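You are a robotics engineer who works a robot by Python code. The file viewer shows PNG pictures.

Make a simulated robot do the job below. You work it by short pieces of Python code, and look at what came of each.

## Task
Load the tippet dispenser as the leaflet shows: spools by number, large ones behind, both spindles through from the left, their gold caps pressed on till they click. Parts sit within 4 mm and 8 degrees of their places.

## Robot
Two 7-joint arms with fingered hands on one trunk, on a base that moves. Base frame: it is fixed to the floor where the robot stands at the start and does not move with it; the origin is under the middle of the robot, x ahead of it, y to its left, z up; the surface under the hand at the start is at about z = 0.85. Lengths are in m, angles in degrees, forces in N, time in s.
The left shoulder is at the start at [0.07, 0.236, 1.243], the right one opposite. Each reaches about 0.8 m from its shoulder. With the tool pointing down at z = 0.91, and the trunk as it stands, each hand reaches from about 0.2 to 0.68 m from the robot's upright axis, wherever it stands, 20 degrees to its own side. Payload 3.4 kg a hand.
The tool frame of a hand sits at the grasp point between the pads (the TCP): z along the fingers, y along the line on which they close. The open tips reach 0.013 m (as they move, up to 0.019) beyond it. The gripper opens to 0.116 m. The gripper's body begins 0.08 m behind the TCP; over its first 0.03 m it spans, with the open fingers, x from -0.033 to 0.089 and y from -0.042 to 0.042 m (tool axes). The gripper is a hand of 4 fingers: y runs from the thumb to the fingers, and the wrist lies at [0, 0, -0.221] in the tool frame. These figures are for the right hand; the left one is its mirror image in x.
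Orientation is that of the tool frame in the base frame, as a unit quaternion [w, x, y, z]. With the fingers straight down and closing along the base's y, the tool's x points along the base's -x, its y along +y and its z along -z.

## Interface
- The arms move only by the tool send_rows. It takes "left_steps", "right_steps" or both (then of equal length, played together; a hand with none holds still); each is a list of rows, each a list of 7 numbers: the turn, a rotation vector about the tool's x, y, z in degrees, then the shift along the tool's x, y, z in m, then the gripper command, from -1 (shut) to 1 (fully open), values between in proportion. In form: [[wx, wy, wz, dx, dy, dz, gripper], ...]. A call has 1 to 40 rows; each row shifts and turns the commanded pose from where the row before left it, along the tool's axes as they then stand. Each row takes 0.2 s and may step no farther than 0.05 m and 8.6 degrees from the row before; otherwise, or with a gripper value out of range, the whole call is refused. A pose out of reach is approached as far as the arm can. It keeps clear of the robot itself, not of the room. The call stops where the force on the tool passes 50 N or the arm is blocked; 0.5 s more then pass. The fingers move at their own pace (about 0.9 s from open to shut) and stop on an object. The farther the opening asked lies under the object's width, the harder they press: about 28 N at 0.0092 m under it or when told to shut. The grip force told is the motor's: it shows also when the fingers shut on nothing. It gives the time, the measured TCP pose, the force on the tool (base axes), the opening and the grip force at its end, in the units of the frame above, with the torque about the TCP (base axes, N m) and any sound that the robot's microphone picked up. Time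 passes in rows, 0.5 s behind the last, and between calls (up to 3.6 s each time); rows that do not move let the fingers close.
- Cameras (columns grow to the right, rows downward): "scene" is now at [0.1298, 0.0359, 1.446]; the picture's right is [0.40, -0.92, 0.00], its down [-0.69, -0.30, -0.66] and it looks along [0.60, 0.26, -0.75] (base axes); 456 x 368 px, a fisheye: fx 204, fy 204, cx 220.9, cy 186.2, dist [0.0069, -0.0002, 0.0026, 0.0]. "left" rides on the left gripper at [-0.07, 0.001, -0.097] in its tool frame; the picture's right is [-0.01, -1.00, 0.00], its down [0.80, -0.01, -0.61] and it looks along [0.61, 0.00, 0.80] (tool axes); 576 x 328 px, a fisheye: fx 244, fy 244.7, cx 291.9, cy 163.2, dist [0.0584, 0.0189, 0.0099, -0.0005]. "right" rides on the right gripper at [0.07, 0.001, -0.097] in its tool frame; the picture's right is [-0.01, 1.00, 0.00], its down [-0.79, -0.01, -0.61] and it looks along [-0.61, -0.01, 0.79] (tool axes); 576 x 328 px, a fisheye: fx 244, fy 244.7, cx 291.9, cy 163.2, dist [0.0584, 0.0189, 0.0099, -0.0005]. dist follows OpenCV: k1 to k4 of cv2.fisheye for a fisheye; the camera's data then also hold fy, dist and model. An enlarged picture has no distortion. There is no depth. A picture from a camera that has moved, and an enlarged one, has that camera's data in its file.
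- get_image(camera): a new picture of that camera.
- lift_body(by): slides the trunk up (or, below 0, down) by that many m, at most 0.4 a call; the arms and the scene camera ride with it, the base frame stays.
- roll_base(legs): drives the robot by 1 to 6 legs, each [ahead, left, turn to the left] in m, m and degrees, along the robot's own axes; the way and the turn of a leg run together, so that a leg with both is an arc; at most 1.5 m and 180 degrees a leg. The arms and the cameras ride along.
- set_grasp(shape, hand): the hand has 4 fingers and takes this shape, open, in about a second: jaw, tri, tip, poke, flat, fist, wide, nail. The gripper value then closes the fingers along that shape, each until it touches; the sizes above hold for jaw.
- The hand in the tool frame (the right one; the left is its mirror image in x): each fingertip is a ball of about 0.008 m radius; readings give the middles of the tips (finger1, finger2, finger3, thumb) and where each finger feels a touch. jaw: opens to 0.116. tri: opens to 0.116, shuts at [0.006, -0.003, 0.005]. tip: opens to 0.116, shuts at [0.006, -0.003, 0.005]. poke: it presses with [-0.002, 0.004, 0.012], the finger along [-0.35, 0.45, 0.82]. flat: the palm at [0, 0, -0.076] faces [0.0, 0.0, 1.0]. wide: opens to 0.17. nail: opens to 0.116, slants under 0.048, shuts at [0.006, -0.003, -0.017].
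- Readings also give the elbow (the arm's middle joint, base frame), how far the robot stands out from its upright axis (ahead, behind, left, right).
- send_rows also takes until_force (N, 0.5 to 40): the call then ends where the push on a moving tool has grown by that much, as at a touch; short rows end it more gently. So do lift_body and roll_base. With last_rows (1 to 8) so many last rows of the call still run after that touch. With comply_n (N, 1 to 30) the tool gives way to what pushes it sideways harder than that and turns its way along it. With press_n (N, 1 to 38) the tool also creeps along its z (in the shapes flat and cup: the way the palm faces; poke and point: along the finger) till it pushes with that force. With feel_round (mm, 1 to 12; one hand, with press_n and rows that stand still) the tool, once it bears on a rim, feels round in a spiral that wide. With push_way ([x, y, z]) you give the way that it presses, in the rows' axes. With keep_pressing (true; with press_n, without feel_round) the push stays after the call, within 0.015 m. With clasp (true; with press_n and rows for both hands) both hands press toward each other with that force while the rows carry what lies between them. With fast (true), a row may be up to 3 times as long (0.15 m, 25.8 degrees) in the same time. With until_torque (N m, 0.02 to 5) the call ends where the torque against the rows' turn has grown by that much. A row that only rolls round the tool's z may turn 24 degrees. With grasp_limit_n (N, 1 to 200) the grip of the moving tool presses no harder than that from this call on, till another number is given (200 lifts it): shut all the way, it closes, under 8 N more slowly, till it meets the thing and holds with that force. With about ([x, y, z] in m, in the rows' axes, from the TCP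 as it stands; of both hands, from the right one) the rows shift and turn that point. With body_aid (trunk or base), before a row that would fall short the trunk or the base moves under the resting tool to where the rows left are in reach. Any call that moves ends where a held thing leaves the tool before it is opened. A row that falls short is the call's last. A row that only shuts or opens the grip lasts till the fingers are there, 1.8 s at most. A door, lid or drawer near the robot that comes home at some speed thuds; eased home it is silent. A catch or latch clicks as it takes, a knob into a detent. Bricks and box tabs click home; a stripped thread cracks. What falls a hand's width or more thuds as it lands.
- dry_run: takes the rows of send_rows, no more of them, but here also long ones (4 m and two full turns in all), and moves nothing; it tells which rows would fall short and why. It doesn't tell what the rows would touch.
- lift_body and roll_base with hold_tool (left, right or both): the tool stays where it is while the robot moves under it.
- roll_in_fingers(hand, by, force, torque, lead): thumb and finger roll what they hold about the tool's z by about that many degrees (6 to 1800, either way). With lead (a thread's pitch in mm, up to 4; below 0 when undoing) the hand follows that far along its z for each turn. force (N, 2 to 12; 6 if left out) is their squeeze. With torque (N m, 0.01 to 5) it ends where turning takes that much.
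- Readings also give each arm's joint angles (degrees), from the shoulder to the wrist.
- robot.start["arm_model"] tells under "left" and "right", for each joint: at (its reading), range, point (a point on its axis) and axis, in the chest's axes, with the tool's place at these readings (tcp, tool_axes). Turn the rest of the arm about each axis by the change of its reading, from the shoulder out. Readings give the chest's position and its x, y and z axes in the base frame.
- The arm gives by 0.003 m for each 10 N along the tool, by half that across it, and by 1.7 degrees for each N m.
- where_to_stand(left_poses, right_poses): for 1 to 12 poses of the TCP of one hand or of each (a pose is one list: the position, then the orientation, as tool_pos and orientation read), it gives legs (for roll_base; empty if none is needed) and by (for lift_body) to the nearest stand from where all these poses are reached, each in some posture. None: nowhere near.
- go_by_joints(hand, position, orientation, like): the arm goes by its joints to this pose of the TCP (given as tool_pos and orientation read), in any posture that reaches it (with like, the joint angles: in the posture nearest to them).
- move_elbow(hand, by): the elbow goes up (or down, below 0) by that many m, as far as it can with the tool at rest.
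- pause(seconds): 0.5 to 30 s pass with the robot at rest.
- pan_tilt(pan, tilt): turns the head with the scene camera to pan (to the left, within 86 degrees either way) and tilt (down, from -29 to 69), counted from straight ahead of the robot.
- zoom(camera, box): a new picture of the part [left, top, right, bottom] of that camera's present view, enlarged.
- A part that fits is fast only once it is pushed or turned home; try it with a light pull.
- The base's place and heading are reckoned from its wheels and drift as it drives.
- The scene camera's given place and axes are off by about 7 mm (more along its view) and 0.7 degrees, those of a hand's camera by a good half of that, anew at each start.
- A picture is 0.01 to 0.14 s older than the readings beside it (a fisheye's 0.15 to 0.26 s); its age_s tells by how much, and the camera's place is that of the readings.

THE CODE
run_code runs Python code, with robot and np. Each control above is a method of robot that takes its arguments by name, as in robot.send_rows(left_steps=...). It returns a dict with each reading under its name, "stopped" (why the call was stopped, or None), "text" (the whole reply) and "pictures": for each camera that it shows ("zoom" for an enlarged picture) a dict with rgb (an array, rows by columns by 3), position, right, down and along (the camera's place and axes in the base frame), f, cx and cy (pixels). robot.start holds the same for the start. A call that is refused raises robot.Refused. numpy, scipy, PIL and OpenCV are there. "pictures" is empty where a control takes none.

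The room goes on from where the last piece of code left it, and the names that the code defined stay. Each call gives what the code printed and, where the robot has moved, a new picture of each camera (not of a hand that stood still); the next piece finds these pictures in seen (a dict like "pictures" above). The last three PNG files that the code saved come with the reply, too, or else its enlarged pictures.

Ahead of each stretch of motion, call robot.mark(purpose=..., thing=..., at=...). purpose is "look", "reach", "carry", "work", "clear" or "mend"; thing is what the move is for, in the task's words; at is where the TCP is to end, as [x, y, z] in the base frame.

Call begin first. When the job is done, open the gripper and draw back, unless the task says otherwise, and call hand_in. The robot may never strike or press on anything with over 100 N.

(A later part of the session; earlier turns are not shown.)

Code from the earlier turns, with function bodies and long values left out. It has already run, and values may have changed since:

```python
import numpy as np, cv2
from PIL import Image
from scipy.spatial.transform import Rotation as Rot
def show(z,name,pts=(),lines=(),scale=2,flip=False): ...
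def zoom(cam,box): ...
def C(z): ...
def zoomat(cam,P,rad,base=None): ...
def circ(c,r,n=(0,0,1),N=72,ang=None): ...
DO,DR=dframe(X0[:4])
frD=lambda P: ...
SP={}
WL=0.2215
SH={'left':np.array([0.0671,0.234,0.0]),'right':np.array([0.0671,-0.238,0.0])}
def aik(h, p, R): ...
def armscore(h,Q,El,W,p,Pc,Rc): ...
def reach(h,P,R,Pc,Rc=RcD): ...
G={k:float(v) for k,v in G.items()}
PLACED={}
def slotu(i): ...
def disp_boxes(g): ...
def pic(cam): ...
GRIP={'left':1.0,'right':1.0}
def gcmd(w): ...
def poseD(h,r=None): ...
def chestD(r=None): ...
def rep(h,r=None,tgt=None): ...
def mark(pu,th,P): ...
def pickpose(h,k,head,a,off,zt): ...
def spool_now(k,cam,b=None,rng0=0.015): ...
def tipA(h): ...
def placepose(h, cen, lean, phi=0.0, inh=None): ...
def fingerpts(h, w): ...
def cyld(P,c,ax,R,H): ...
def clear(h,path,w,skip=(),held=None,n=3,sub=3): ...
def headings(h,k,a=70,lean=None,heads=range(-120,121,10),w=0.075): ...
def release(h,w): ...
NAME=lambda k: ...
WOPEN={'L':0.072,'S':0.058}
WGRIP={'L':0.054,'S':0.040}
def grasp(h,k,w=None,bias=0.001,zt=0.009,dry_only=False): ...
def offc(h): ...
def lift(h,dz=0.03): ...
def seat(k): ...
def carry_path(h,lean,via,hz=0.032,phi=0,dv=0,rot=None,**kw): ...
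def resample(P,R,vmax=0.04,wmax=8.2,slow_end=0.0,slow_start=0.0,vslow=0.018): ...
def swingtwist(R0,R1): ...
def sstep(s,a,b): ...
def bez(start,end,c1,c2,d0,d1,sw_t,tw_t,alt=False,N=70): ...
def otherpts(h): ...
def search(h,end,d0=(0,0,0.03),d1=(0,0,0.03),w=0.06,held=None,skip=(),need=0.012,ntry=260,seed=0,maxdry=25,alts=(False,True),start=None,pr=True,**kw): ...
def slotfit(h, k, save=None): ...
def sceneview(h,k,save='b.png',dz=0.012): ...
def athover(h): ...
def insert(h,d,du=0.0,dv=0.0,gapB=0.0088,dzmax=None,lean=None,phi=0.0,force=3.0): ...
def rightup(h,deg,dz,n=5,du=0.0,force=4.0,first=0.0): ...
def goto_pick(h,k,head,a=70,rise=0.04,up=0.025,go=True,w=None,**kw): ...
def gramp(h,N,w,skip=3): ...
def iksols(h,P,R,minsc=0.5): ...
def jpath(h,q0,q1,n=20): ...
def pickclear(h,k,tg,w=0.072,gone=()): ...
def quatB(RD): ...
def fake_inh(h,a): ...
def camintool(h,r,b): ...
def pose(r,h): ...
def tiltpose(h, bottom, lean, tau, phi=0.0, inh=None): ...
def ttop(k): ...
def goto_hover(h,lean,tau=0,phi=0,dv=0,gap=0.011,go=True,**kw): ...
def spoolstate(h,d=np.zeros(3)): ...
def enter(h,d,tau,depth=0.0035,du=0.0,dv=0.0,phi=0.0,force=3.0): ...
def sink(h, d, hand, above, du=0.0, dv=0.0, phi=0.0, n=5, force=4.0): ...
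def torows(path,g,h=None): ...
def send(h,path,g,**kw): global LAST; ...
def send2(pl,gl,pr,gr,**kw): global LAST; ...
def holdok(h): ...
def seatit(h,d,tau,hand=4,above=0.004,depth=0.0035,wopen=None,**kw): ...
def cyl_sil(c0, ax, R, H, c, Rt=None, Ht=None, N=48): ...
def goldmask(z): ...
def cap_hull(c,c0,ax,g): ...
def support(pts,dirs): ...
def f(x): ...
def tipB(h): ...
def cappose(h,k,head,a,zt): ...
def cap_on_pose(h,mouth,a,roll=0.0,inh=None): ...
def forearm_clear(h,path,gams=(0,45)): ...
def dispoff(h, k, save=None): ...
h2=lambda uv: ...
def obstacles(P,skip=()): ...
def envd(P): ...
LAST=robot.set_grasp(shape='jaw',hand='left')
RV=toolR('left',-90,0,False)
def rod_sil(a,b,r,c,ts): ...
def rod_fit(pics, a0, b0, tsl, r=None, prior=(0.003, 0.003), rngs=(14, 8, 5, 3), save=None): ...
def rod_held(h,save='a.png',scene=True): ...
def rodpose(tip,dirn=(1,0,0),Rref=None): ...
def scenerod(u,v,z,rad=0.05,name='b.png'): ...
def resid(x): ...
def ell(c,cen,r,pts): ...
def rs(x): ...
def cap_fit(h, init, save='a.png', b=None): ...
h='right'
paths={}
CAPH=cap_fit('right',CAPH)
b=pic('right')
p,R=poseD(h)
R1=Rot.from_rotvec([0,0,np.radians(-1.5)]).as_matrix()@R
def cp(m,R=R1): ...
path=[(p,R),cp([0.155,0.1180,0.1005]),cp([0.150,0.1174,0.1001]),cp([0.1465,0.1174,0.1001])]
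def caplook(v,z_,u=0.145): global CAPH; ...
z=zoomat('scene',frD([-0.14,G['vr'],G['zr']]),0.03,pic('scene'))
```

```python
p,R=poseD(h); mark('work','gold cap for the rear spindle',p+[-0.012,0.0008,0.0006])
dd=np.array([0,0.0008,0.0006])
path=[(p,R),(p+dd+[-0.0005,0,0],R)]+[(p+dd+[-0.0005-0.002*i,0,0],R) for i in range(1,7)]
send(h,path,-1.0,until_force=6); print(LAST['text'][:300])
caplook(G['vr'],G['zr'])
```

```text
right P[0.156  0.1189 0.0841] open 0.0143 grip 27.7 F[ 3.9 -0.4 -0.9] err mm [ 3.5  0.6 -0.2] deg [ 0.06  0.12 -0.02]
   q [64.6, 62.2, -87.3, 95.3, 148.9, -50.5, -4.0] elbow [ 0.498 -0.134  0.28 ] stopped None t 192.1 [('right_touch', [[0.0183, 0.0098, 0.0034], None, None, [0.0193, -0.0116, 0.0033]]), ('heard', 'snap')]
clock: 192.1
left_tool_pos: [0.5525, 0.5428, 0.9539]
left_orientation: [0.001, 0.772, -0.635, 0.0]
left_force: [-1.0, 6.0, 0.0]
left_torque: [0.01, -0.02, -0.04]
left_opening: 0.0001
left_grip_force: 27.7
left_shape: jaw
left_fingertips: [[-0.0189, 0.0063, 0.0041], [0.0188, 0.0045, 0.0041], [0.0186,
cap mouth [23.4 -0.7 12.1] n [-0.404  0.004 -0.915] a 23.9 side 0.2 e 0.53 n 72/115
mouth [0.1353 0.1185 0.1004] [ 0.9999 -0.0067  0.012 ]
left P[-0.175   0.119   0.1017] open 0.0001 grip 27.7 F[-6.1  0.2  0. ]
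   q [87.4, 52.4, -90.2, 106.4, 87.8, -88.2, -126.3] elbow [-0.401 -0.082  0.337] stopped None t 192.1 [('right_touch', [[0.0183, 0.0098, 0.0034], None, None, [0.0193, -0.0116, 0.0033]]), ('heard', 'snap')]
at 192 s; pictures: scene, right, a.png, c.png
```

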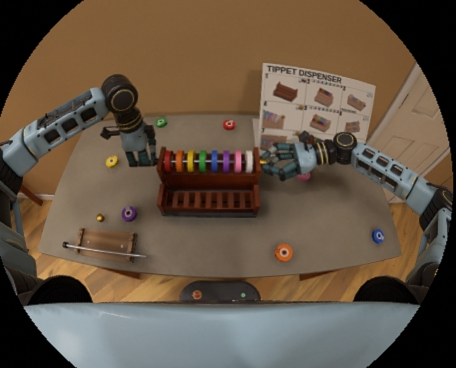

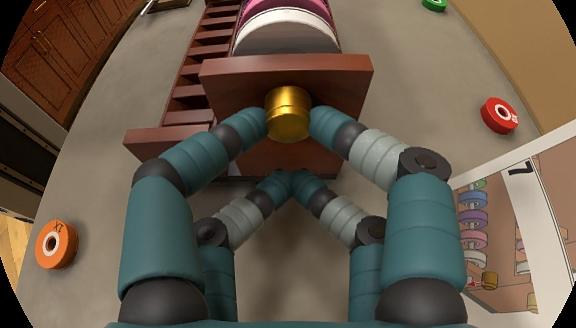

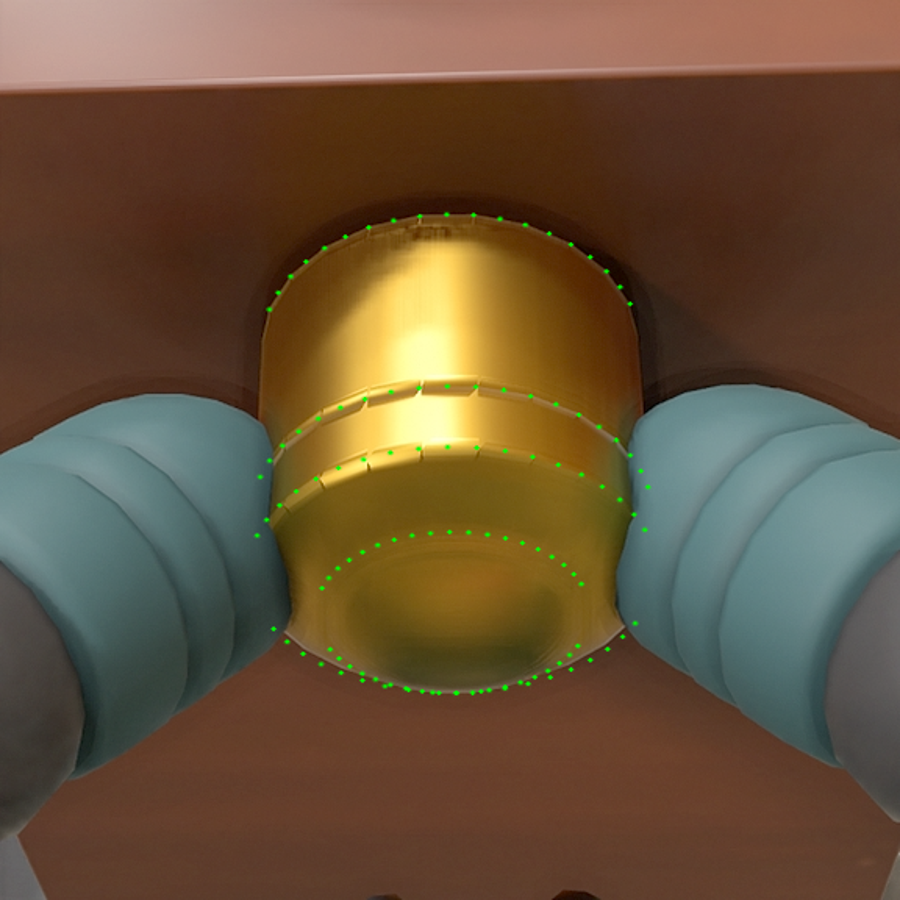

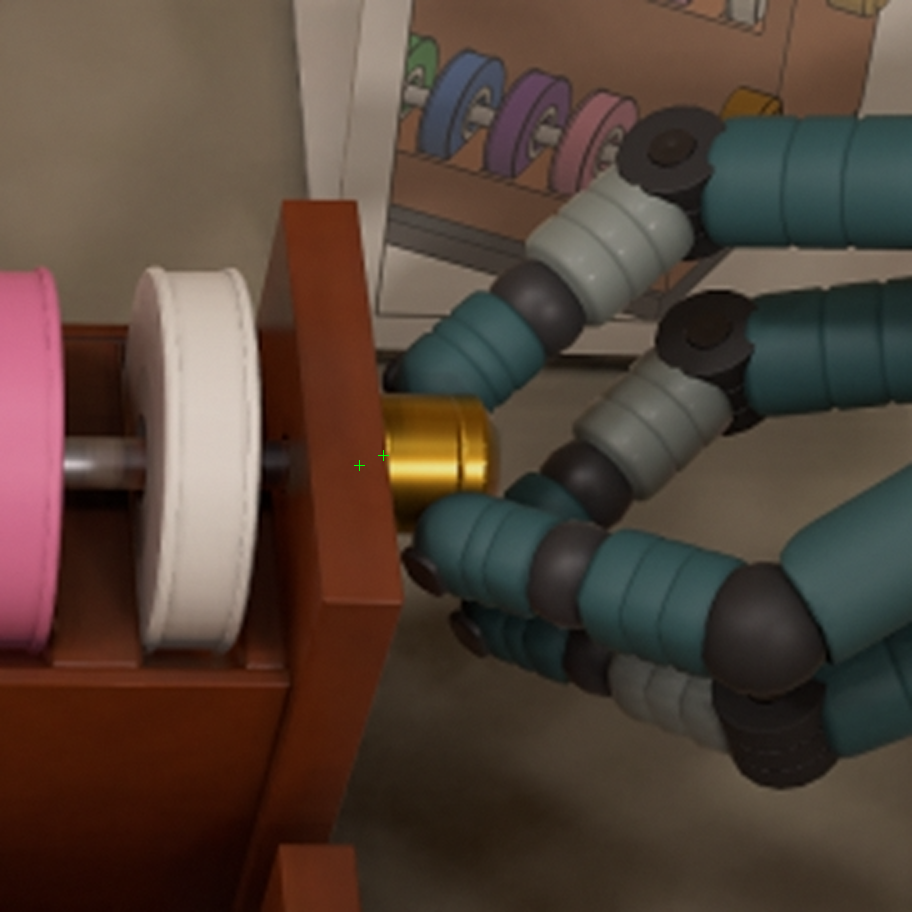

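```python
p,R=poseD(h); mark('work','gold cap on the rear spindle, light pull check',p+[0.002,0,0])
path=[(p,R)]+[(p+[0.001*i,0,0],R) for i in range(1,5)]+[(p+[0.004,0,0],R)]*2
send(h,path,-1.0,until_force=8); print(LAST.get('right_mean force'))
caplook(G['vr'],G['zr'])
```

```text
right P[0.1564 0.1179 0.085 ] open 0.0142 grip 28.1 F[-2.9 -0.1  0.1] err mm [-3.6 -1.   0.9] deg [ 0.03 -0.15  0.01]
   q [64.5, 62.3, -87.1, 95.0, 148.9, -50.8, -4.1] elbow [ 0.498 -0.134  0.28 ] stopped None t 193.4 [('right_touch', [[0.0178, 0.0096, 0.003], None, None, [0.0183, -0.0125, 0.0026]])]
[-1.31, 2.27, 0.06]
cap mouth [23.7 -1.  12.6] n [-0.419  0.036 -0.907] a 24.8 side 2.1 e 0.66 n 72/114
mouth [0.1351 0.1172 0.1014] [ 0.9997  0.0261 -0.0017]
left P[-0.1753  0.1189  0.1016] open 0.0001 grip 28.0 F[-3.1  0.  -0.5]
   q [87.4, 52.3, -90.2, 106.4, 87.9, -88.2, -126.2] elbow [-0.401 -0.082  0.337] stopped None t 193.4 [('right_touch', [[0.0178, 0.0096, 0.003], None, None, [0.0183, -0.0125, 0.0026]])]
at 193 s; pictures: scene, a.png, c.png
```

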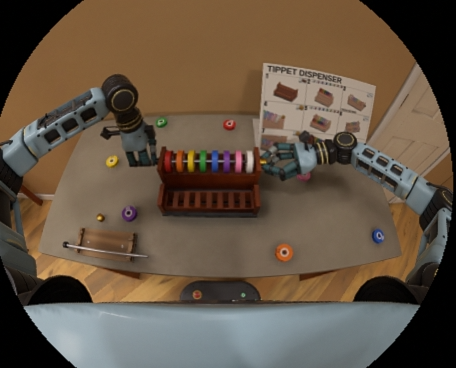

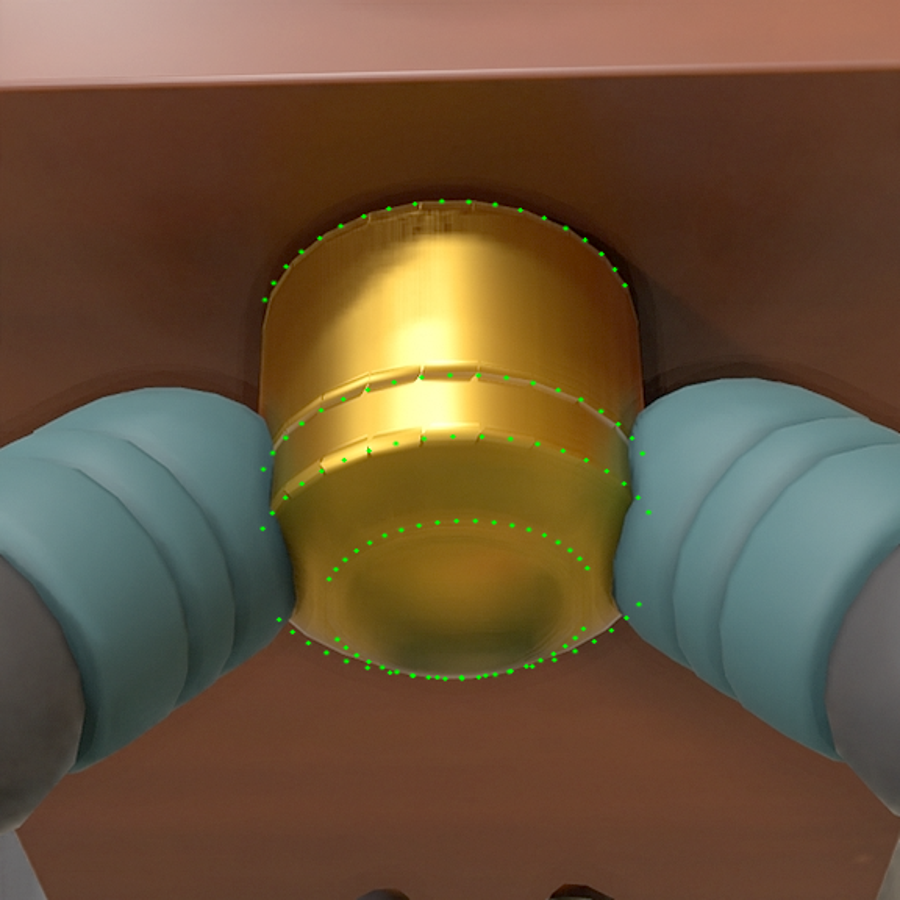

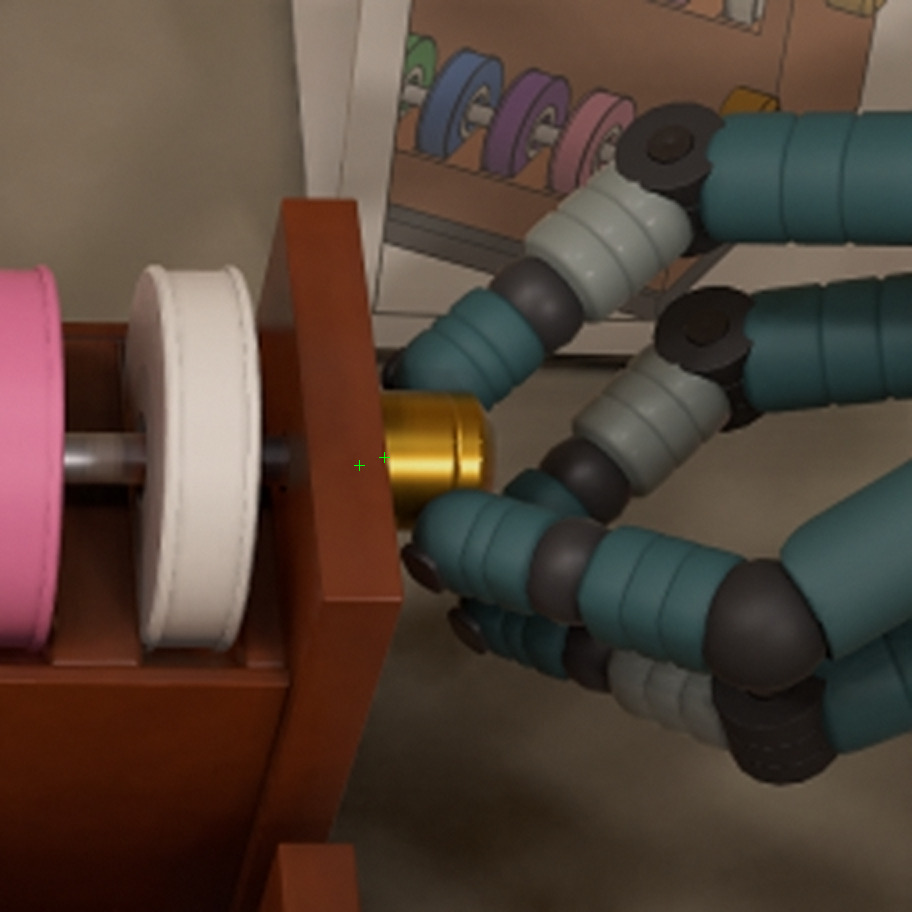

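```python
G['ztf']=0.0404; G['tf0']=0.0096; G['tf1']=0.0607
print(disp_boxes(G)[:7]); print(SH,WL,chestD())
_obs0=obstacles
def obstacles(P,skip=()):
    o=_obs0(P,skip)
    o['ends']=np.minimum(cyld(P,(-G['L']-0.006,G['vr'],G['zr']),0,0.0105,0.012),cyld(P,(G['L']+0.011,G['vr'],G['zr']),0,0.011,0.02))
    return o
def relpose(h,slot,lean,hand,phi,dv,above,offn=0.002):
    # hand pose with pair A on the diameter of an upright spool
    inh=(tipA(h),np.array([-1.,0,0])*(-1 if h=='right' else 1))
    _,R=placepose(h,(0,0,0),lean,phi,inh); ax=R[:,1]*np.sign(R[1,1]); R=Rot.from_rotvec(ax*np.radians(lean*hand)).as_matrix()@R
    A=np.array([slotu(slot)+lean*offn,G['vf']+dv,G['zf']+above]); return A-R@tipA(h),R
def clr2(h,pose_,wA,wB,skip=()):
    PA,RA=fingerpts(h,wA); PB,_=fingerpts(h,wB); isB=(np.sign(PA[:,0])==np.sign(tipB(h)[0]))&(np.arange(len(PA))<40)
    Pt=np.where(isB[:,None],PB,PA); o=obstacles(pose_[0]+Pt@pose_[1].T,skip)
    return sorted((round(float((d-RA).min())*1000,1),k,int((d-RA).argmin())) for k,d in o.items())
print(relpose('right',3,1,10,12,0,0)[1].round(2))
for phi in (6,10,14,18):
  for dv,above in ((0,0.003),(-0.003,0.005),(-0.005,0.007),(-0.007,0.008)):
    print(phi,dv,above,[ (clr2('left',relpose('left',3,1,hand,phi,dv,above),0.045,0.041)[0],clr2('left',relpose('left',3,1,hand,phi,dv,above),0.053,0.053)[0][0]) for hand in (6,0,-6)])
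```

```text
[[[-0.1315  0.      0.    ]
  [ 0.1315  0.1575  0.012 ]]

 [[-0.1198  0.0096  0.    ]
  [ 0.1198  0.0607  0.0404]]

 [[-0.1198  0.0845  0.    ]
  [ 0.1198  0.1525  0.0905]]

 [[-0.1315  0.0033  0.    ]
  [-0.1198  0.0669  0.0676]]

 [[-0.1315  0.0781  0.    ]
  [-0.1198  0.1557  0.1173]]

 [[ 0.1198  0.0033  0.    ]
  [ 0.1315  0.0669  0.0676]]

 [[ 0.1198  0.0781  0.    ]
  [ 0.1315  0.1557  0.1173]]]
{'left': array([0.0671, 0.234 , 0.    ]), 'right': array([ 0.0671, -0.238 ,  0.    ])} 0.2215 (array([ 0.0348, -0.3418,  0.3452]), array([[-0.0024, -1.    , -0.0009],
       [ 1.    , -0.0024,  0.0026],
       [-0.0026, -0.0009,  1.    ]]))
[[ 0.98 -0.   -0.17]
 [ 0.04 -0.98  0.2 ]
 [-0.17 -0.21 -0.96]]
6 0 0.003 [((-1.7, 'disp', 0), -2.4), ((-0.6, 'L3', 36), -1.7), ((-0.7, 'L3', 36), -1.8)]
6 -0.003 0.005 [((1.4, 'disp', 0), 1.2), ((2.8, 'L3', 36), 1.6), ((2.7, 'L3', 36), 1.5)]
6 -0.005 0.007 [((4.2, 'disp', 0), 3.3), ((5.2, 'L3', 36), 4.1), ((5.1, 'L3', 36), 4.0)]
6 -0.007 0.008 [((6.3, 'disp', 0), 5.4), ((7.4, 'L3', 36), 6.3), ((7.3, 'L3', 36), 6.2)]
10 0 0.003 [((-3.7, 'disp', 0), 0.2), ((0.2, 'disp', 0), 1.9), ((0.7, 'disp', 20), 1.8)]
10 -0.003 0.005 [((-0.4, 'disp', 0), 3.8), ((3.2, 'disp', 0), 5.4), ((4.0, 'disp', 20), 5.3)]
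10 -0.005 0.007 [((2.4, 'disp', 0), 6.0), ((6.0, 'disp', 0), 7.9), ((6.8, 'disp', 20), 7.8)]
10 -0.007 0.008 [((4.5, 'disp', 0), 8.2), ((7.9, 'disp', 0), 10.1), ((8.9, 'disp', 20), 10.1)]
14 0 0.003 [((-5.7, 'disp', 0), -1.0), ((-1.8, 'disp', 0), 1.1), ((-1.3, 'disp', 20), 1.1)]
14 -0.003 0.005 [((-2.3, 'disp', 0), 2.3), ((1.4, 'disp', 0), 4.7), ((2.2, 'disp', 20), 4.6)]
14 -0.005 0.007 [((0.6, 'disp', 0), 4.8), ((4.1, 'disp', 0), 7.4), ((5.0, 'disp', 20), 7.4)]
14 -0.007 0.008 [((2.7, 'disp', 0), 7.0), ((6.1, 'disp', 0), 9.6), ((7.1, 'disp', 20), 9.6)]
18 0 0.003 [((-7.6, 'disp', 0), -1.9), ((-3.7, 'disp', 0), -0.4), ((-3.2, 'disp', 20), -0.4)]
18 -0.003 0.005 [((-4.0, 'disp', 0), 1.1), ((-0.5, 'disp', 0), 3.1), ((0.4, 'disp', 20), 3.1)]
18 -0.005 0.007 [((-1.2, 'disp', 0), 3.3), ((2.3, 'disp', 0), 5.7), ((3.2, 'disp', 20), 5.7)]
18 -0.007 0.008 [((1.0, 'disp', 0), 5.5), ((4.4, 'disp', 0), 7.9), ((5.4, 'disp', 20), 7.9)]
at 193 s; pictures: none, as the robot has not moved
```

```python
def fine_env(P):
    o=obstacles(P,tuple(k for k in SP if k[0]=='S')); o.pop('table'); return np.min(list(o.values()),0)
def pickopt(h,k,head,a,Pc,Rc,w=0.058):
    tg=pickpose(h,k,head,a,0,0.009); p=Rc.T@(tg[0]-Pc); s=aik(h,p,Rc.T@tg[1])
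    if s is None: return None
    Q,El,W=s; c,mg=armscore(h,Q,El,W,p,Pc,Rc); ok=(mg>4)&(c>0.01)
    if not ok.any(): return None
    Ww=tg[0]-tg[1][:,2]*WL; E=Pc+El[ok]@Rc.T; F=Ww+(E[:,None]-Ww)*np.linspace(0,1,8)[None,:,None]; fc=(fine_env(F)-0.05).min(1)
    S=Pc+Rc@SH[h]; low=E[:,2]<S[2]
    return np.linalg.norm(Ww-S),pickclear(h,k,tg,w),round(fc.min()*1000),round(np.median(fc)*1000),round(fc.max()*1000)
Pc,Rc=chestD()
for h_,heads in (('right',range(0,31,5)),('left',range(-60,-19,10))):
  for dz in (0,-0.05):
    for a in (50,55,60,65):
      for head in heads:
        o=pickopt(h_,'S0',head,a,Pc+[0,0,dz],Rc)
        if o and o[1][0]>3 and o[4]>0: print(h_,dz,a,head,round(o[0],3),o[1:])
print('with base forward')
for dv in (0.04,0.06):
  for h_,heads in (('left',range(-70,-19,10)),):
    for a in (62,68):
      for head in heads:
        o=pickopt(h_,'S0',head,a,Pc+[0,dv,0],Rc)
        if o and o[1][0]>3 and o[4]>0: print(dv,h_,a,head,round(o[0],3),o[1:])
print('S1 left'); headings('left','S1',68,heads=range(-130,-59,10),w=0.058)
b=pic('left'); Image.fromarray(b['rgb']).resize((1152,656),Image.BICUBIC).save('a.png')
z=zoom('scene',[130,230,310,368]); Image.fromarray(z['rgb']).resize((900,690)).save('b.png')
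```

```text
left 0 50 -40 0.567 ((32, 'leaf'), 30, 35, 41)
left 0 50 -30 0.559 ((32, 'leaf'), 32, 36, 37)
left -0.05 50 -50 0.567 ((33, 'leaf'), 24, 32, 42)
left -0.05 50 -40 0.553 ((32, 'leaf'), 30, 36, 40)
left -0.05 50 -30 0.545 ((32, 'leaf'), 33, 36, 37)
with base forward
0.04 left 62 -60 0.555 ((39, 'wall'), 23, 25, 28)
0.06 left 62 -70 0.561 ((38, 'wall'), 29, 43, 45)
0.06 left 62 -60 0.536 ((39, 'wall'), 27, 31, 35)
0.06 left 68 -70 0.564 ((40, 'wall'), 30, 30, 30)
S1 left
-100 reach 0.8 1.0 clear 46 disp rot 172 [ 22.  25. -71. 113.  71. -38.  43.]
-90 reach 1.0 0.9 clear 49 disp rot 180 [ 39.  29. -92. 118.  36. -20.  92.]
at 193 s; pictures: a.png, b.png
```

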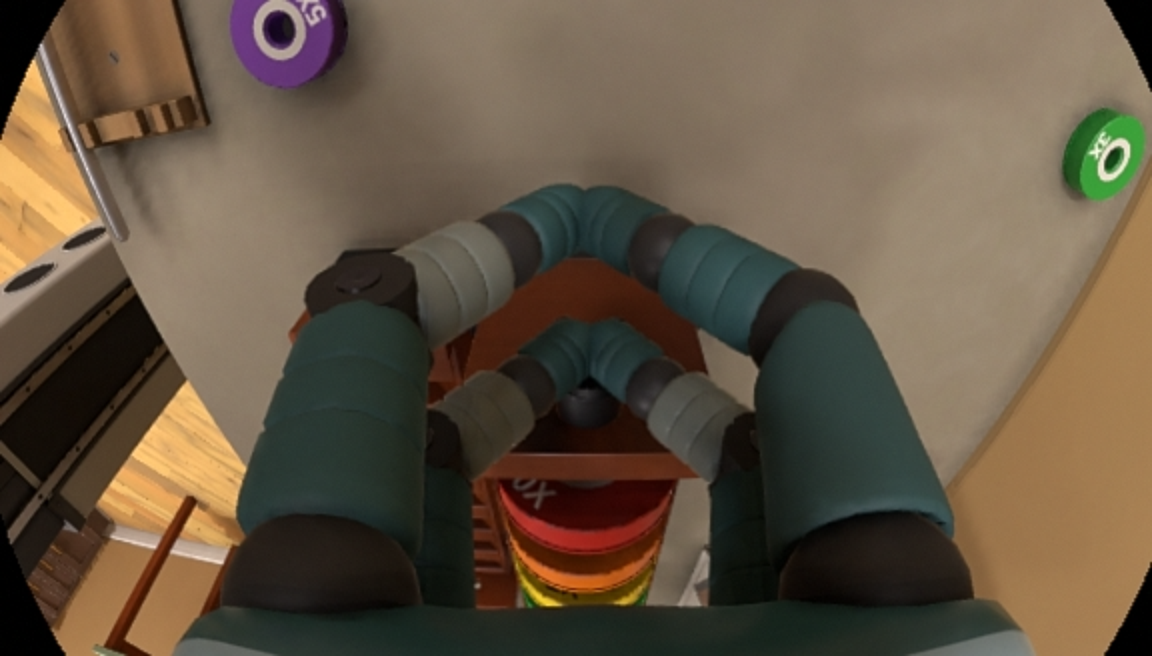

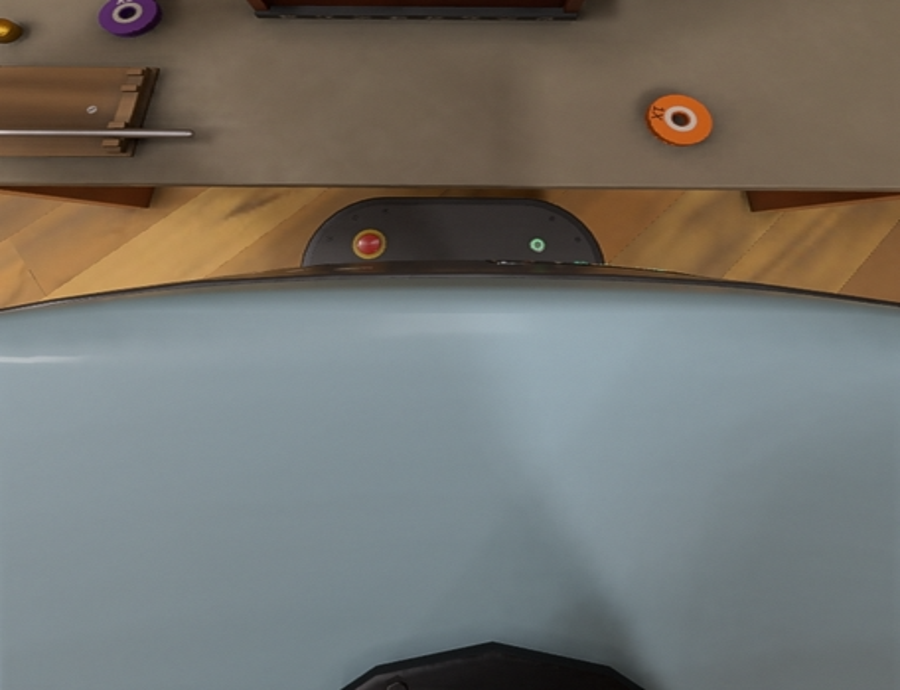

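```python
Pc0,Rc=chestD()
def sc(h,P,R,Pc):
    b=reach(h,P,R,Pc,Rc); S=Pc+Rc@SH[h]; d=np.linalg.norm(P-R[:,2]*WL-S)
    return '%s/%.2f'%('--' if b is None else '%.1f'%b[0],d)
for dv,dz in ((0,0),(0,0.05),(0.06,0.05),(0.06,0.09),(0.06,0.13)):
    Pc=Pc0+[0,dv,dz]; print('== dv',dv,'dz',dz)
    for h_,sl,lean in (('left',0,1),('left',1,1),('left',2,1),('left',3,1),('left',5,1),('left',7,1),('right',1,1),('right',4,-1),('right',4,1),('right',6,-1)):
        print('  place',h_,sl,lean,[sc(h_,*relpose(h_,sl,lean,hand,9,-0.004,ab),Pc) for hand,ab in ((0,0.006),(12,0.03),(12,0.06))],end=';')
    print()
    for h_,k,heads in (('left','S1',(-100,-90,-80)),('right','S1',(80,100,110)),('left','S2',(-60,-30,0)),('left','S3',(-50,-30,-10)),('left','S7',(-60,-30,0)),('left','S5',(-110,-100,-80)),('right','S4',(-50,-20,50,90)),('right','S6',(-30,30,60,90))):
        print('  pick',h_,k,[(hd_,sc(h_,*pickpose(h_,k,hd_,68,0,0.009),Pc)) for hd_ in heads])
    print('  rod',[sc('left',np.array([u,-0.1214,z_]),RV,Pc) for u,z_ in ((-0.36,0.022),(-0.36,0.07))],[sc('left',np.array([u,0.035,0.054]),RV,Pc) for u in (-0.36,-0.25,-0.16)])
    print('  cap',[(hd_,a,sc('right',*cappose('right','capL',hd_,a,0.0105),Pc)) for hd_ in (70,90,110) for a in (25,40)],sc('right',*cap_on_pose('right',[0.133,G['vf'],G['zf']],25),Pc))
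```

```text
== dv 0 dz 0
  place left 0 1 ['0.8/0.30', '1.0/0.32', '0.9/0.32'];  place left 1 1 ['0.9/0.31', '1.0/0.34', '1.0/0.33'];  place left 2 1 ['1.0/0.33', '1.0/0.36', '1.0/0.35'];  place left 3 1 ['1.0/0.35', '1.0/0.37', '1.0/0.37'];  place left 5 1 ['1.0/0.39', '1.0/0.42', '1.0/0.41'];  place left 7 1 ['1.0/0.43', '0.7/0.46', '0.7/0.46'];  place right 1 1 ['1.0/0.43', '1.0/0.39', '1.0/0.39'];  place right 4 -1 ['1.0/0.39', '1.0/0.43', '1.0/0.42'];  place right 4 1 ['1.0/0.37', '1.0/0.34', '1.0/0.33'];  place right 6 -1 ['1.0/0.35', '1.0/0.38', '1.0/0.38'];
  pick left S1 [(-100, '0.8/0.37'), (-90, '1.0/0.35'), (-80, '-0.1/0.34')]
  pick right S1 [(80, '0.7/0.30'), (100, '1.0/0.34'), (110, '1.0/0.35')]
  pick left S2 [(-60, '1.0/0.55'), (-30, '1.0/0.45'), (0, '1.0/0.39')]
  pick left S3 [(-50, '--/0.60'), (-30, '1.0/0.55'), (-10, '1.0/0.52')]
  pick left S7 [(-60, '--/0.60'), (-30, '1.0/0.51'), (0, '1.0/0.45')]
  pick left S5 [(-110, '1.0/0.47'), (-100, '1.0/0.45'), (-80, '0.4/0.41')]
  pick right S4 [(-50, '0.3/0.27'), (-20, '0.8/0.30'), (50, '1.0/0.48'), (90, '0.4/0.56')]
  pick right S6 [(-30, '0.9/0.35'), (30, '1.0/0.36'), (60, '1.0/0.44'), (90, '1.0/0.53')]
  rod ['0.1/0.24', '--/0.23'] ['1.0/0.36', '1.0/0.32', '0.6/0.32']
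  cap [(70, 25, '--/0.59'), (70, 40, '--/0.55'), (90, 25, '--/0.60'), (90, 40, '--/0.56'), (110, 25, '--/0.61'), (110, 40, '--/0.59')] 1.0/0.39
== dv 0 dz 0.05
  place left 0 1 ['0.9/0.32', '1.0/0.33', '1.0/0.32'];  place left 1 1 ['1.0/0.33', '1.0/0.35', '1.0/0.34'];  place left 2 1 ['1.0/0.34', '1.0/0.37', '1.0/0.36'];  place left 3 1 ['1.0/0.36', '1.0/0.38', '1.0/0.38'];  place left 5 1 ['1.0/0.40', '1.0/0.43', '1.0/0.42'];  place left 7 1 ['1.0/0.44', '0.7/0.47', '0.7/0.47'];  place right 1 1 ['1.0/0.44', '1.0/0.40', '1.0/0.40'];  place right 4 -1 ['1.0/0.41', '1.0/0.44', '1.0/0.43'];  place right 4 1 ['1.0/0.38', '1.0/0.35', '1.0/0.34'];  place right 6 -1 ['1.0/0.37', '1.0/0.39', '1.0/0.39'];
  pick left S1 [(-100, '0.8/0.40'), (-90, '1.0/0.38'), (-80, '-0.1/0.37')]
  pick right S1 [(80, '1.0/0.34'), (100, '1.0/0.37'), (110, '1.0/0.39')]
  pick left S2 [(-60, '1.0/0.57'), (-30, '1.0/0.48'), (0, '1.0/0.42')]
  pick left S3 [(-50, '--/0.62'), (-30, '0.9/0.57'), (-10, '1.0/0.54')]
  pick left S7 [(-60, '--/0.62'), (-30, '1.0/0.53'), (0, '1.0/0.48')]
  pick left S5 [(-110, '1.0/0.50'), (-100, '1.0/0.48'), (-80, '0.4/0.44')]
  pick right S4 [(-50, '0.8/0.31'), (-20, '1.0/0.34'), (50, '1.0/0.51'), (90, '0.0/0.58')]
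  pick right S6 [(-30, '0.9/0.38'), (30, '1.0/0.39'), (60, '1.0/0.47'), (90, '1.0/0.55')]
  rod ['0.4/0.27', '0.1/0.25'] ['1.0/0.37', '1.0/0.34', '0.6/0.33']
  cap [(70, 25, '--/0.60'), (70, 40, '--/0.56'), (90, 25, '--/0.61'), (90, 40, '--/0.57'), (110, 25, '--/0.62'), (110, 40, '--/0.60')] 1.0/0.42
== dv 0.06 dz 0.05
  place left 0 1 ['0.4/0.27', '0.6/0.29', '0.5/0.28'];  place left 1 1 ['0.5/0.28', '0.8/0.30', '0.7/0.30'];  place left 2 1 ['0.7/0.30', '1.0/0.32', '0.9/0.32'];  place left 3 1 ['0.9/0.32', '1.0/0.34', '1.0/0.34'];  place left 5 1 ['1.0/0.36', '1.0/0.39', '1.0/0.38'];  place left 7 1 ['1.0/0.40', '0.7/0.44', '0.7/0.43'];  place right 1 1 ['1.0/0.41', '1.0/0.37', '1.0/0.36'];  place right 4 -1 ['1.0/0.37', '1.0/0.40', '1.0/0.39'];  place right 4 1 ['1.0/0.34', '0.8/0.30', '0.7/0.29'];  place right 6 -1 ['1.0/0.32', '1.0/0.35', '1.0/0.35'];
  pick left S1 [(-100, '0.3/0.38'), (-90, '-0.9/0.36'), (-80, '-1.8/0.35')]
  pick right S1 [(80, '0.8/0.32'), (100, '1.0/0.34'), (110, '1.0/0.35')]
  pick left S2 [(-60, '1.0/0.53'), (-30, '1.0/0.45'), (0, '1.0/0.38')]
  pick left S3 [(-50, '0.9/0.57'), (-30, '1.0/0.52'), (-10, '1.0/0.49')]
  pick left S7 [(-60, '0.4/0.58'), (-30, '1.0/0.49'), (0, '1.0/0.44')]
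  pick left S5 [(-110, '1.0/0.46'), (-100, '1.0/0.44'), (-80, '0.4/0.41')]
  pick right S4 [(-50, '0.2/0.30'), (-20, '1.0/0.35'), (50, '1.0/0.51'), (90, '0.4/0.56')]
  pick right S6 [(-30, '0.9/0.35'), (30, '1.0/0.36'), (60, '1.0/0.43'), (90, '1.0/0.51')]
  rod ['0.1/0.24', '--/0.21'] ['1.0/0.32', '0.5/0.28', '0.5/0.28']
  cap [(70, 25, '--/0.58'), (70, 40, '--/0.54'), (90, 25, '--/0.59'), (90, 40, '--/0.55'), (110, 25, '--/0.60'), (110, 40, '--/0.57')] 1.0/0.37
== dv 0.06 dz 0.09
  place left 0 1 ['0.6/0.29', '0.8/0.30', '0.6/0.29'];  place left 1 1 ['0.7/0.30', '1.0/0.32', '0.8/0.31'];  place left 2 1 ['0.9/0.32', '1.0/0.34', '1.0/0.33'];  place left 3 1 ['1.0/0.33', '1.0/0.36', '1.0/0.35'];  place left 5 1 ['1.0/0.37', '1.0/0.40', '1.0/0.39'];  place left 7 1 ['1.0/0.42', '0.7/0.45', '0.7/0.44'];  place right 1 1 ['1.0/0.42', '1.0/0.38', '1.0/0.37'];  place right 4 -1 ['1.0/0.38', '1.0/0.41', '1.0/0.40'];  place right 4 1 ['1.0/0.35', '0.9/0.32', '0.8/0.31'];  place right 6 -1 ['1.0/0.34', '1.0/0.37', '1.0/0.36'];
  pick left S1 [(-100, '0.4/0.41'), (-90, '-0.6/0.39'), (-80, '-1.0/0.39')]
  pick right S1 [(80, '1.0/0.36'), (100, '1.0/0.38'), (110, '1.0/0.39')]
  pick left S2 [(-60, '1.0/0.55'), (-30, '1.0/0.47'), (0, '1.0/0.41')]
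  pick left S3 [(-50, '--/0.59'), (-30, '1.0/0.54'), (-10, '1.0/0.52')]
  pick left S7 [(-60, '--/0.60'), (-30, '1.0/0.51'), (0, '1.0/0.46')]
  pick left S5 [(-110, '1.0/0.49'), (-100, '1.0/0.47'), (-80, '0.4/0.44')]
  pick right S4 [(-50, '1.0/0.34'), (-20, '1.0/0.38'), (50, '1.0/0.53'), (90, '--/0.58')]
  pick right S6 [(-30, '0.9/0.38'), (30, '1.0/0.39'), (60, '1.0/0.46'), (90, '1.0/0.53')]
  rod ['0.4/0.27', '0.0/0.23'] ['1.0/0.34', '0.7/0.30', '0.6/0.30']
  cap [(70, 25, '--/0.60'), (70, 40, '--/0.56'), (90, 25, '--/0.60'), (90, 40, '--/0.57'), (110, 25, '--/0.61'), (110, 40, '--/0.59')] 1.0/0.40
== dv 0.06 dz 0.13
  place left 0 1 ['0.9/0.31', '1.0/0.32', '0.8/0.31'];  place left 1 1 ['1.0/0.32', '1.0/0.34', '1.0/0.32'];  place left 2 1 ['1.0/0.34', '1.0/0.36', '1.0/0.34'];  place left 3 1 ['1.0/0.35', '1.0/0.38', '1.0/0.36'];  place left 5 1 ['1.0/0.39', '1.0/0.42', '1.0/0.41'];  place left 7 1 ['1.0/0.43', '0.7/0.46', '0.7/0.45'];  place right 1 1 ['1.0/0.44', '1.0/0.39', '1.0/0.38'];  place right 4 -1 ['1.0/0.40', '1.0/0.43', '1.0/0.42'];  place right 4 1 ['1.0/0.37', '1.0/0.34', '1.0/0.32'];  place right 6 -1 ['1.0/0.36', '1.0/0.38', '1.0/0.37'];
  pick left S1 [(-100, '0.8/0.44'), (-90, '0.1/0.43'), (-80, '-0.7/0.42')]
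  pick right S1 [(80, '1.0/0.39'), (100, '1.0/0.41'), (110, '1.0/0.42')]
  pick left S2 [(-60, '0.3/0.58'), (-30, '1.0/0.50'), (0, '1.0/0.45')]
  pick left S3 [(-50, '--/0.61'), (-30, '1.0/0.57'), (-10, '1.0/0.54')]
  pick left S7 [(-60, '--/0.62'), (-30, '1.0/0.54'), (0, '1.0/0.49')]
  pick left S5 [(-110, '1.0/0.51'), (-100, '1.0/0.50'), (-80, '0.4/0.47')]
  pick right S4 [(-50, '1.0/0.38'), (-20, '1.0/0.42'), (50, '1.0/0.55'), (90, '--/0.61')]
  pick right S6 [(-30, '0.9/0.41'), (30, '1.0/0.43'), (60, '1.0/0.49'), (90, '1.0/0.56')]
  rod ['0.7/0.30', '0.3/0.26'] ['1.0/0.36', '1.0/0.32', '0.6/0.32']
  cap [(70, 25, '--/0.61'), (70, 40, '--/0.58'), (90, 25, '--/0.61'), (90, 40, '--/0.58'), (110, 25, '--/0.63'), (110, 40, '--/0.61')] 1.0/0.44
at 193 s; pictures: none, as the robot has not moved
```

```python
print('S2'); headings('left','S2',68,heads=range(-70,21,10),w=0.058)
print('S1'); headings('right','S1',68,heads=range(70,121,10),w=0.058)
print('S4'); headings('right','S4',68,heads=range(-60,61,10),w=0.058)
print(WOPEN,WGRIP,LAST['left_joint angles'],LAST['right_joint angles'])
```

```text
S2
-70 reach 0.5 1.0 clear 53 S7 rot 163 [ 43.  39.  -6.  25.  98. -97. -18.]
-60 reach 1.0 1.0 clear 57 S7 rot 155 [ 24.  37.  10.  51.  96. -88.  -4.]
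-50 reach 1.0 1.0 clear 62 S7 rot 147 [ 13.  33.  19.  67.  93. -79.   6.]
-40 reach 1.0 1.0 clear 67 S7 rot 139 [  4.  31.  21.  79.  91. -67.  14.]
-30 reach 1.0 1.0 clear 72 rest rot 131 [ -6.  34.  17.  89.  93. -50.  24.]
-20 reach 1.0 1.0 clear 52 rest rot 123 [-12.  33.  16.  97.  82. -38.  37.]
-10 reach 1.0 1.0 clear 44 capL rot 116 [-15.  33.  13. 104.  62. -28.  61.]
0 reach 1.0 1.0 clear 34 capL rot 108 [-17.  34.   8. 108.  27. -25.  98.]
10 reach 1.0 1.0 clear 34 capL rot 101 [-15.  35.   2. 111.  -4. -32. 132.]
20 reach 1.0 1.0 clear 42 capL rot 94 [-11.  36.  -6. 112. -20. -44. 151.]
S1
80 reach 0.7 0.2 clear 83 disp rot 10 [ -38.    0.   26.  130.   85. -101.    1.]
90 reach 0.9 0.4 clear 80 disp rot 3 [-47.  49.  11. 126. 114. -66.  -6.]
100 reach 1.0 0.7 clear 79 disp rot 11 [-21.  83. -25. 121. 143. -52. -27.]
110 reach 1.0 0.9 clear 78 disp rot 21 [ 19.  80. -62. 116. 140. -60. -25.]
120 reach 1.0 1.0 clear 73 disp rot 31 [ 51.  76. -92. 112. 141. -67. -27.]
S4
-30 reach 0.6 0.0 clear 223 S1 rot 119 [ 129.   64.  135.  133.  -42.  -94. -101.]
-20 reach 0.8 0.3 clear 243 S1 rot 109 [129.  63. 130. 128. -54. -92. -99.]
-10 reach 1.0 0.6 clear 249 S1 rot 99 [128.  62. 127. 123. -64. -91. -96.]
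0 reach 1.0 0.9 clear 257 S1 rot 89 [-46.  -2.  60. 117. 101. -54.  15.]
10 reach 1.0 1.0 clear 266 leaf rot 79 [-43.   4.  62. 110. 105. -65.  10.]
20 reach 1.0 1.0 clear 260 leaf rot 69 [-44.  12.  61. 103. 111. -72.   4.]
30 reach 1.0 1.0 clear 256 leaf rot 59 [-44.  21.  59.  95. 115. -79.  -1.]
40 reach 1.0 1.0 clear 252 leaf rot 49 [-40.  27.  57.  87. 116. -89.  -5.]
50 reach 1.0 1.0 clear 249 leaf rot 40 [ 145.   74.  125.   79. -135.  -86.  -73.]
60 reach 1.0 1.0 clear 247 leaf rot 30 [-44. 103. -42.  70.  35.  90. 110.]
{'L': 0.072, 'S': 0.058} {'L': 0.054, 'S': 0.04} [87.4, 52.3, -90.2, 106.4, 87.9, -88.2, -126.2] [64.5, 62.3, -87.1, 95.0, 148.9, -50.8, -4.1]
at 193 s; pictures: none, as the robot has not moved
```

```python
mark('clear','rear spindle knob',poseD('left')[0])
LAST=robot.set_grasp(shape='tip',hand='left'); GRIP['left']=1.0; rep('left')
tg=pickpose('left','S2',-25,68,0,0.0135)
path=search('left',tg,d0=(-0.02,0,0.012),d1=(0,0,0.025),w=0.09,vmax=0.045,wmax=8.3,slow_end=0.025,slow_start=0.02)
```

```text
left P[-0.1731  0.1196  0.1015] open 0.1151 grip 0.0 F[-0.3  0.5 -0.6]
   q [87.4, 52.2, -90.1, 106.4, 87.9, -88.2, -126.2] elbow [-0.398 -0.087  0.334] stopped None t 194.3 [('right_touch', [[0.0176, 0.0087, 0.0023], None, None, [0.0195, -0.0114, 0.0026]])]
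path ok: 34 rows, 0.25 m (direct 0.21), alt True, 248 cands, 15 dry fails [(5.8, 'table', 'row 34', 'pt 20'), (19.9, 'disp', 'row 1', 'pt 32'), (22.4, 'S2', 'row 34', 'pt 20')]
at 194 s; pictures: scene, left
```

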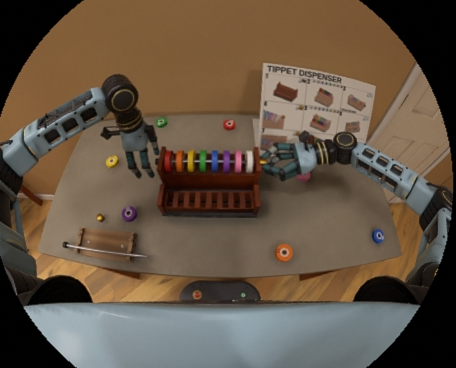

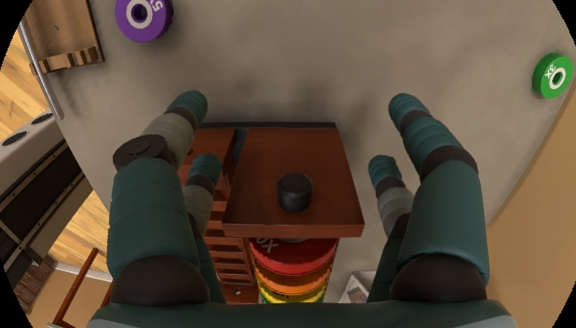

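```python
tg=pickpose('left','S2',-55,68,0,0.0135)
path=search('left',tg,d0=(-0.02,0,0.012),d1=(0,0,0.025),w=0.09,vmax=0.045,wmax=8.3,slow_end=0.025,slow_start=0.02)
if path:
    mark('reach',NAME('S2'),tg[0]); send('left',path,gramp('left',len(path)-1,0.058))
    grasp('left','S2',dry_only=True,bias=-0.0005,zt=0.0095)
```

```text
path ok: 31 rows, 0.24 m (direct 0.20), alt True, 247 cands, 15 dry fails [(5.8, 'table', 'row 31', 'pt 20'), (19.8, 'disp', 'row 1', 'pt 32'), (22.4, 'S2', 'row 31', 'pt 20')]
left P[-0.3478  0.1951  0.0335] open 0.0568 grip 0.1 F[ 0.2 -0.2 -0.3] err mm [ 1.9 -0.   0.8] deg [0.09 0.05 0.12]
   q [36.9, 68.1, -59.8, 62.4, 162.3, -58.1, -18.2] elbow [-0.448 -0.189  0.255] stopped None t 201.8 [('right_touch', [[0.0174, 0.0097, 0.0026], None, None, [0.0183, -0.0119, 0.0031]])]
seen [-0.35    0.1938  0.0138] map [-0.3523  0.1933  0.014 ] dz 0.9 e 0.25 n 124
shift mm [ 0.1  0.2 -4.8]
at 202 s; pictures: scene, left, 831_zoom.png
```

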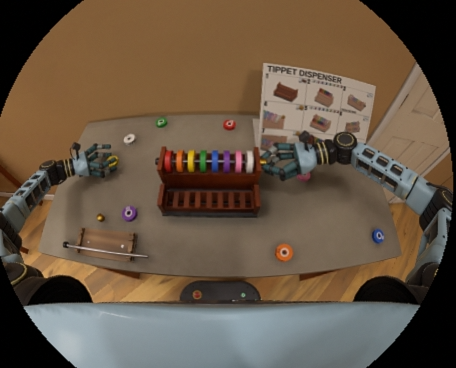

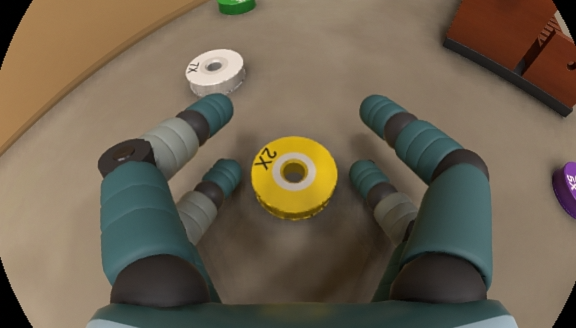

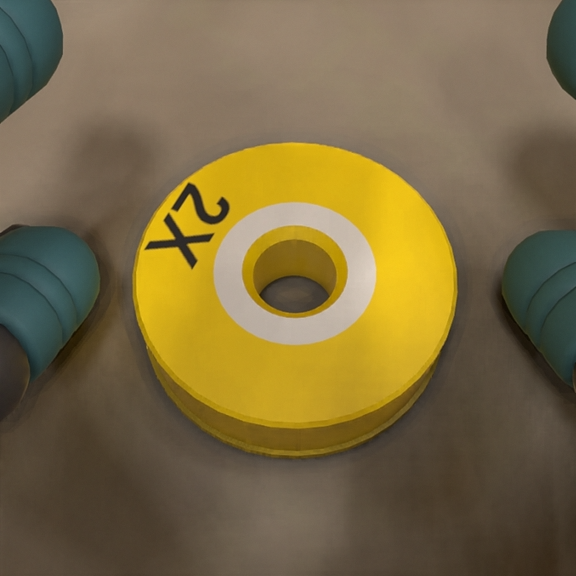

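```python
h='right'; p=poseD(h); tg=pickpose(h,'S1',100,68,0,0.0135)
path=search(h,tg,d0=(0.028,0,0.004),d1=(0,0,0.025),w=0.058,vmax=0.045,wmax=8.3,slow_end=0.025,slow_start=0.02)
if path:
    mark('clear','gold cap on the rear spindle',p[0]); send(h,[p,p],gcmd(0.040))
    mark('reach',NAME('S1'),tg[0]); path[0]=poseD(h); send(h,path,gramp(h,len(path)-1,0.058))
    grasp(h,'S1',dry_only=True,bias=-0.0005,zt=0.009)
    z=zoomat('scene',frD([0.14,G['vr'],G['zr']]),0.03,pic('scene')); show(C(z),'a.png',[frD([G['L'],G['vr'],G['zr']]),frD([G['L']+0.0185,G['vr'],G['zr']])])
```

```text
path ok: 10 rows, 0.29 m (direct 0.23), alt False, 207 cands, 0 dry fails [(5.8, 'table', 'row 10', 'pt 0'), (6.4, 'S1', 'row 10', 'pt 10'), (8.6, 'disp', 'row 1', 'pt 20')]
right P[0.1567 0.1199 0.0859] open 0.0401 grip 0.1 F[-0.8 -0.4 -0.6] err mm [0.3 2.  0.8] deg [ 0.03  0.12 -0.02]
   q [64.5, 62.4, -87.0, 94.8, 149.0, -51.1, -4.2] elbow [ 0.499 -0.137  0.282] stopped None t 203.0 []
right P[ 0.1932 -0.1075  0.0325] open 0.0576 grip 0.0 F[0.  0.  0.2] err mm [-1.3 -2.8 -0.2] deg [-0.39  0.2   0.04]
   q [43.5, 87.9, -92.4, 121.5, 151.4, -49.3, -33.0] elbow [ 0.546 -0.249  0.316] stopped None t 205.8 []
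seen [ 0.1971 -0.1045  0.0138] map [ 0.1977 -0.1041  0.014 ] dz 1.1 e 0.38 n 119
shift mm [ 1.3  2.6 -4.2]
at 206 s; pictures: scene, right, a.png
```

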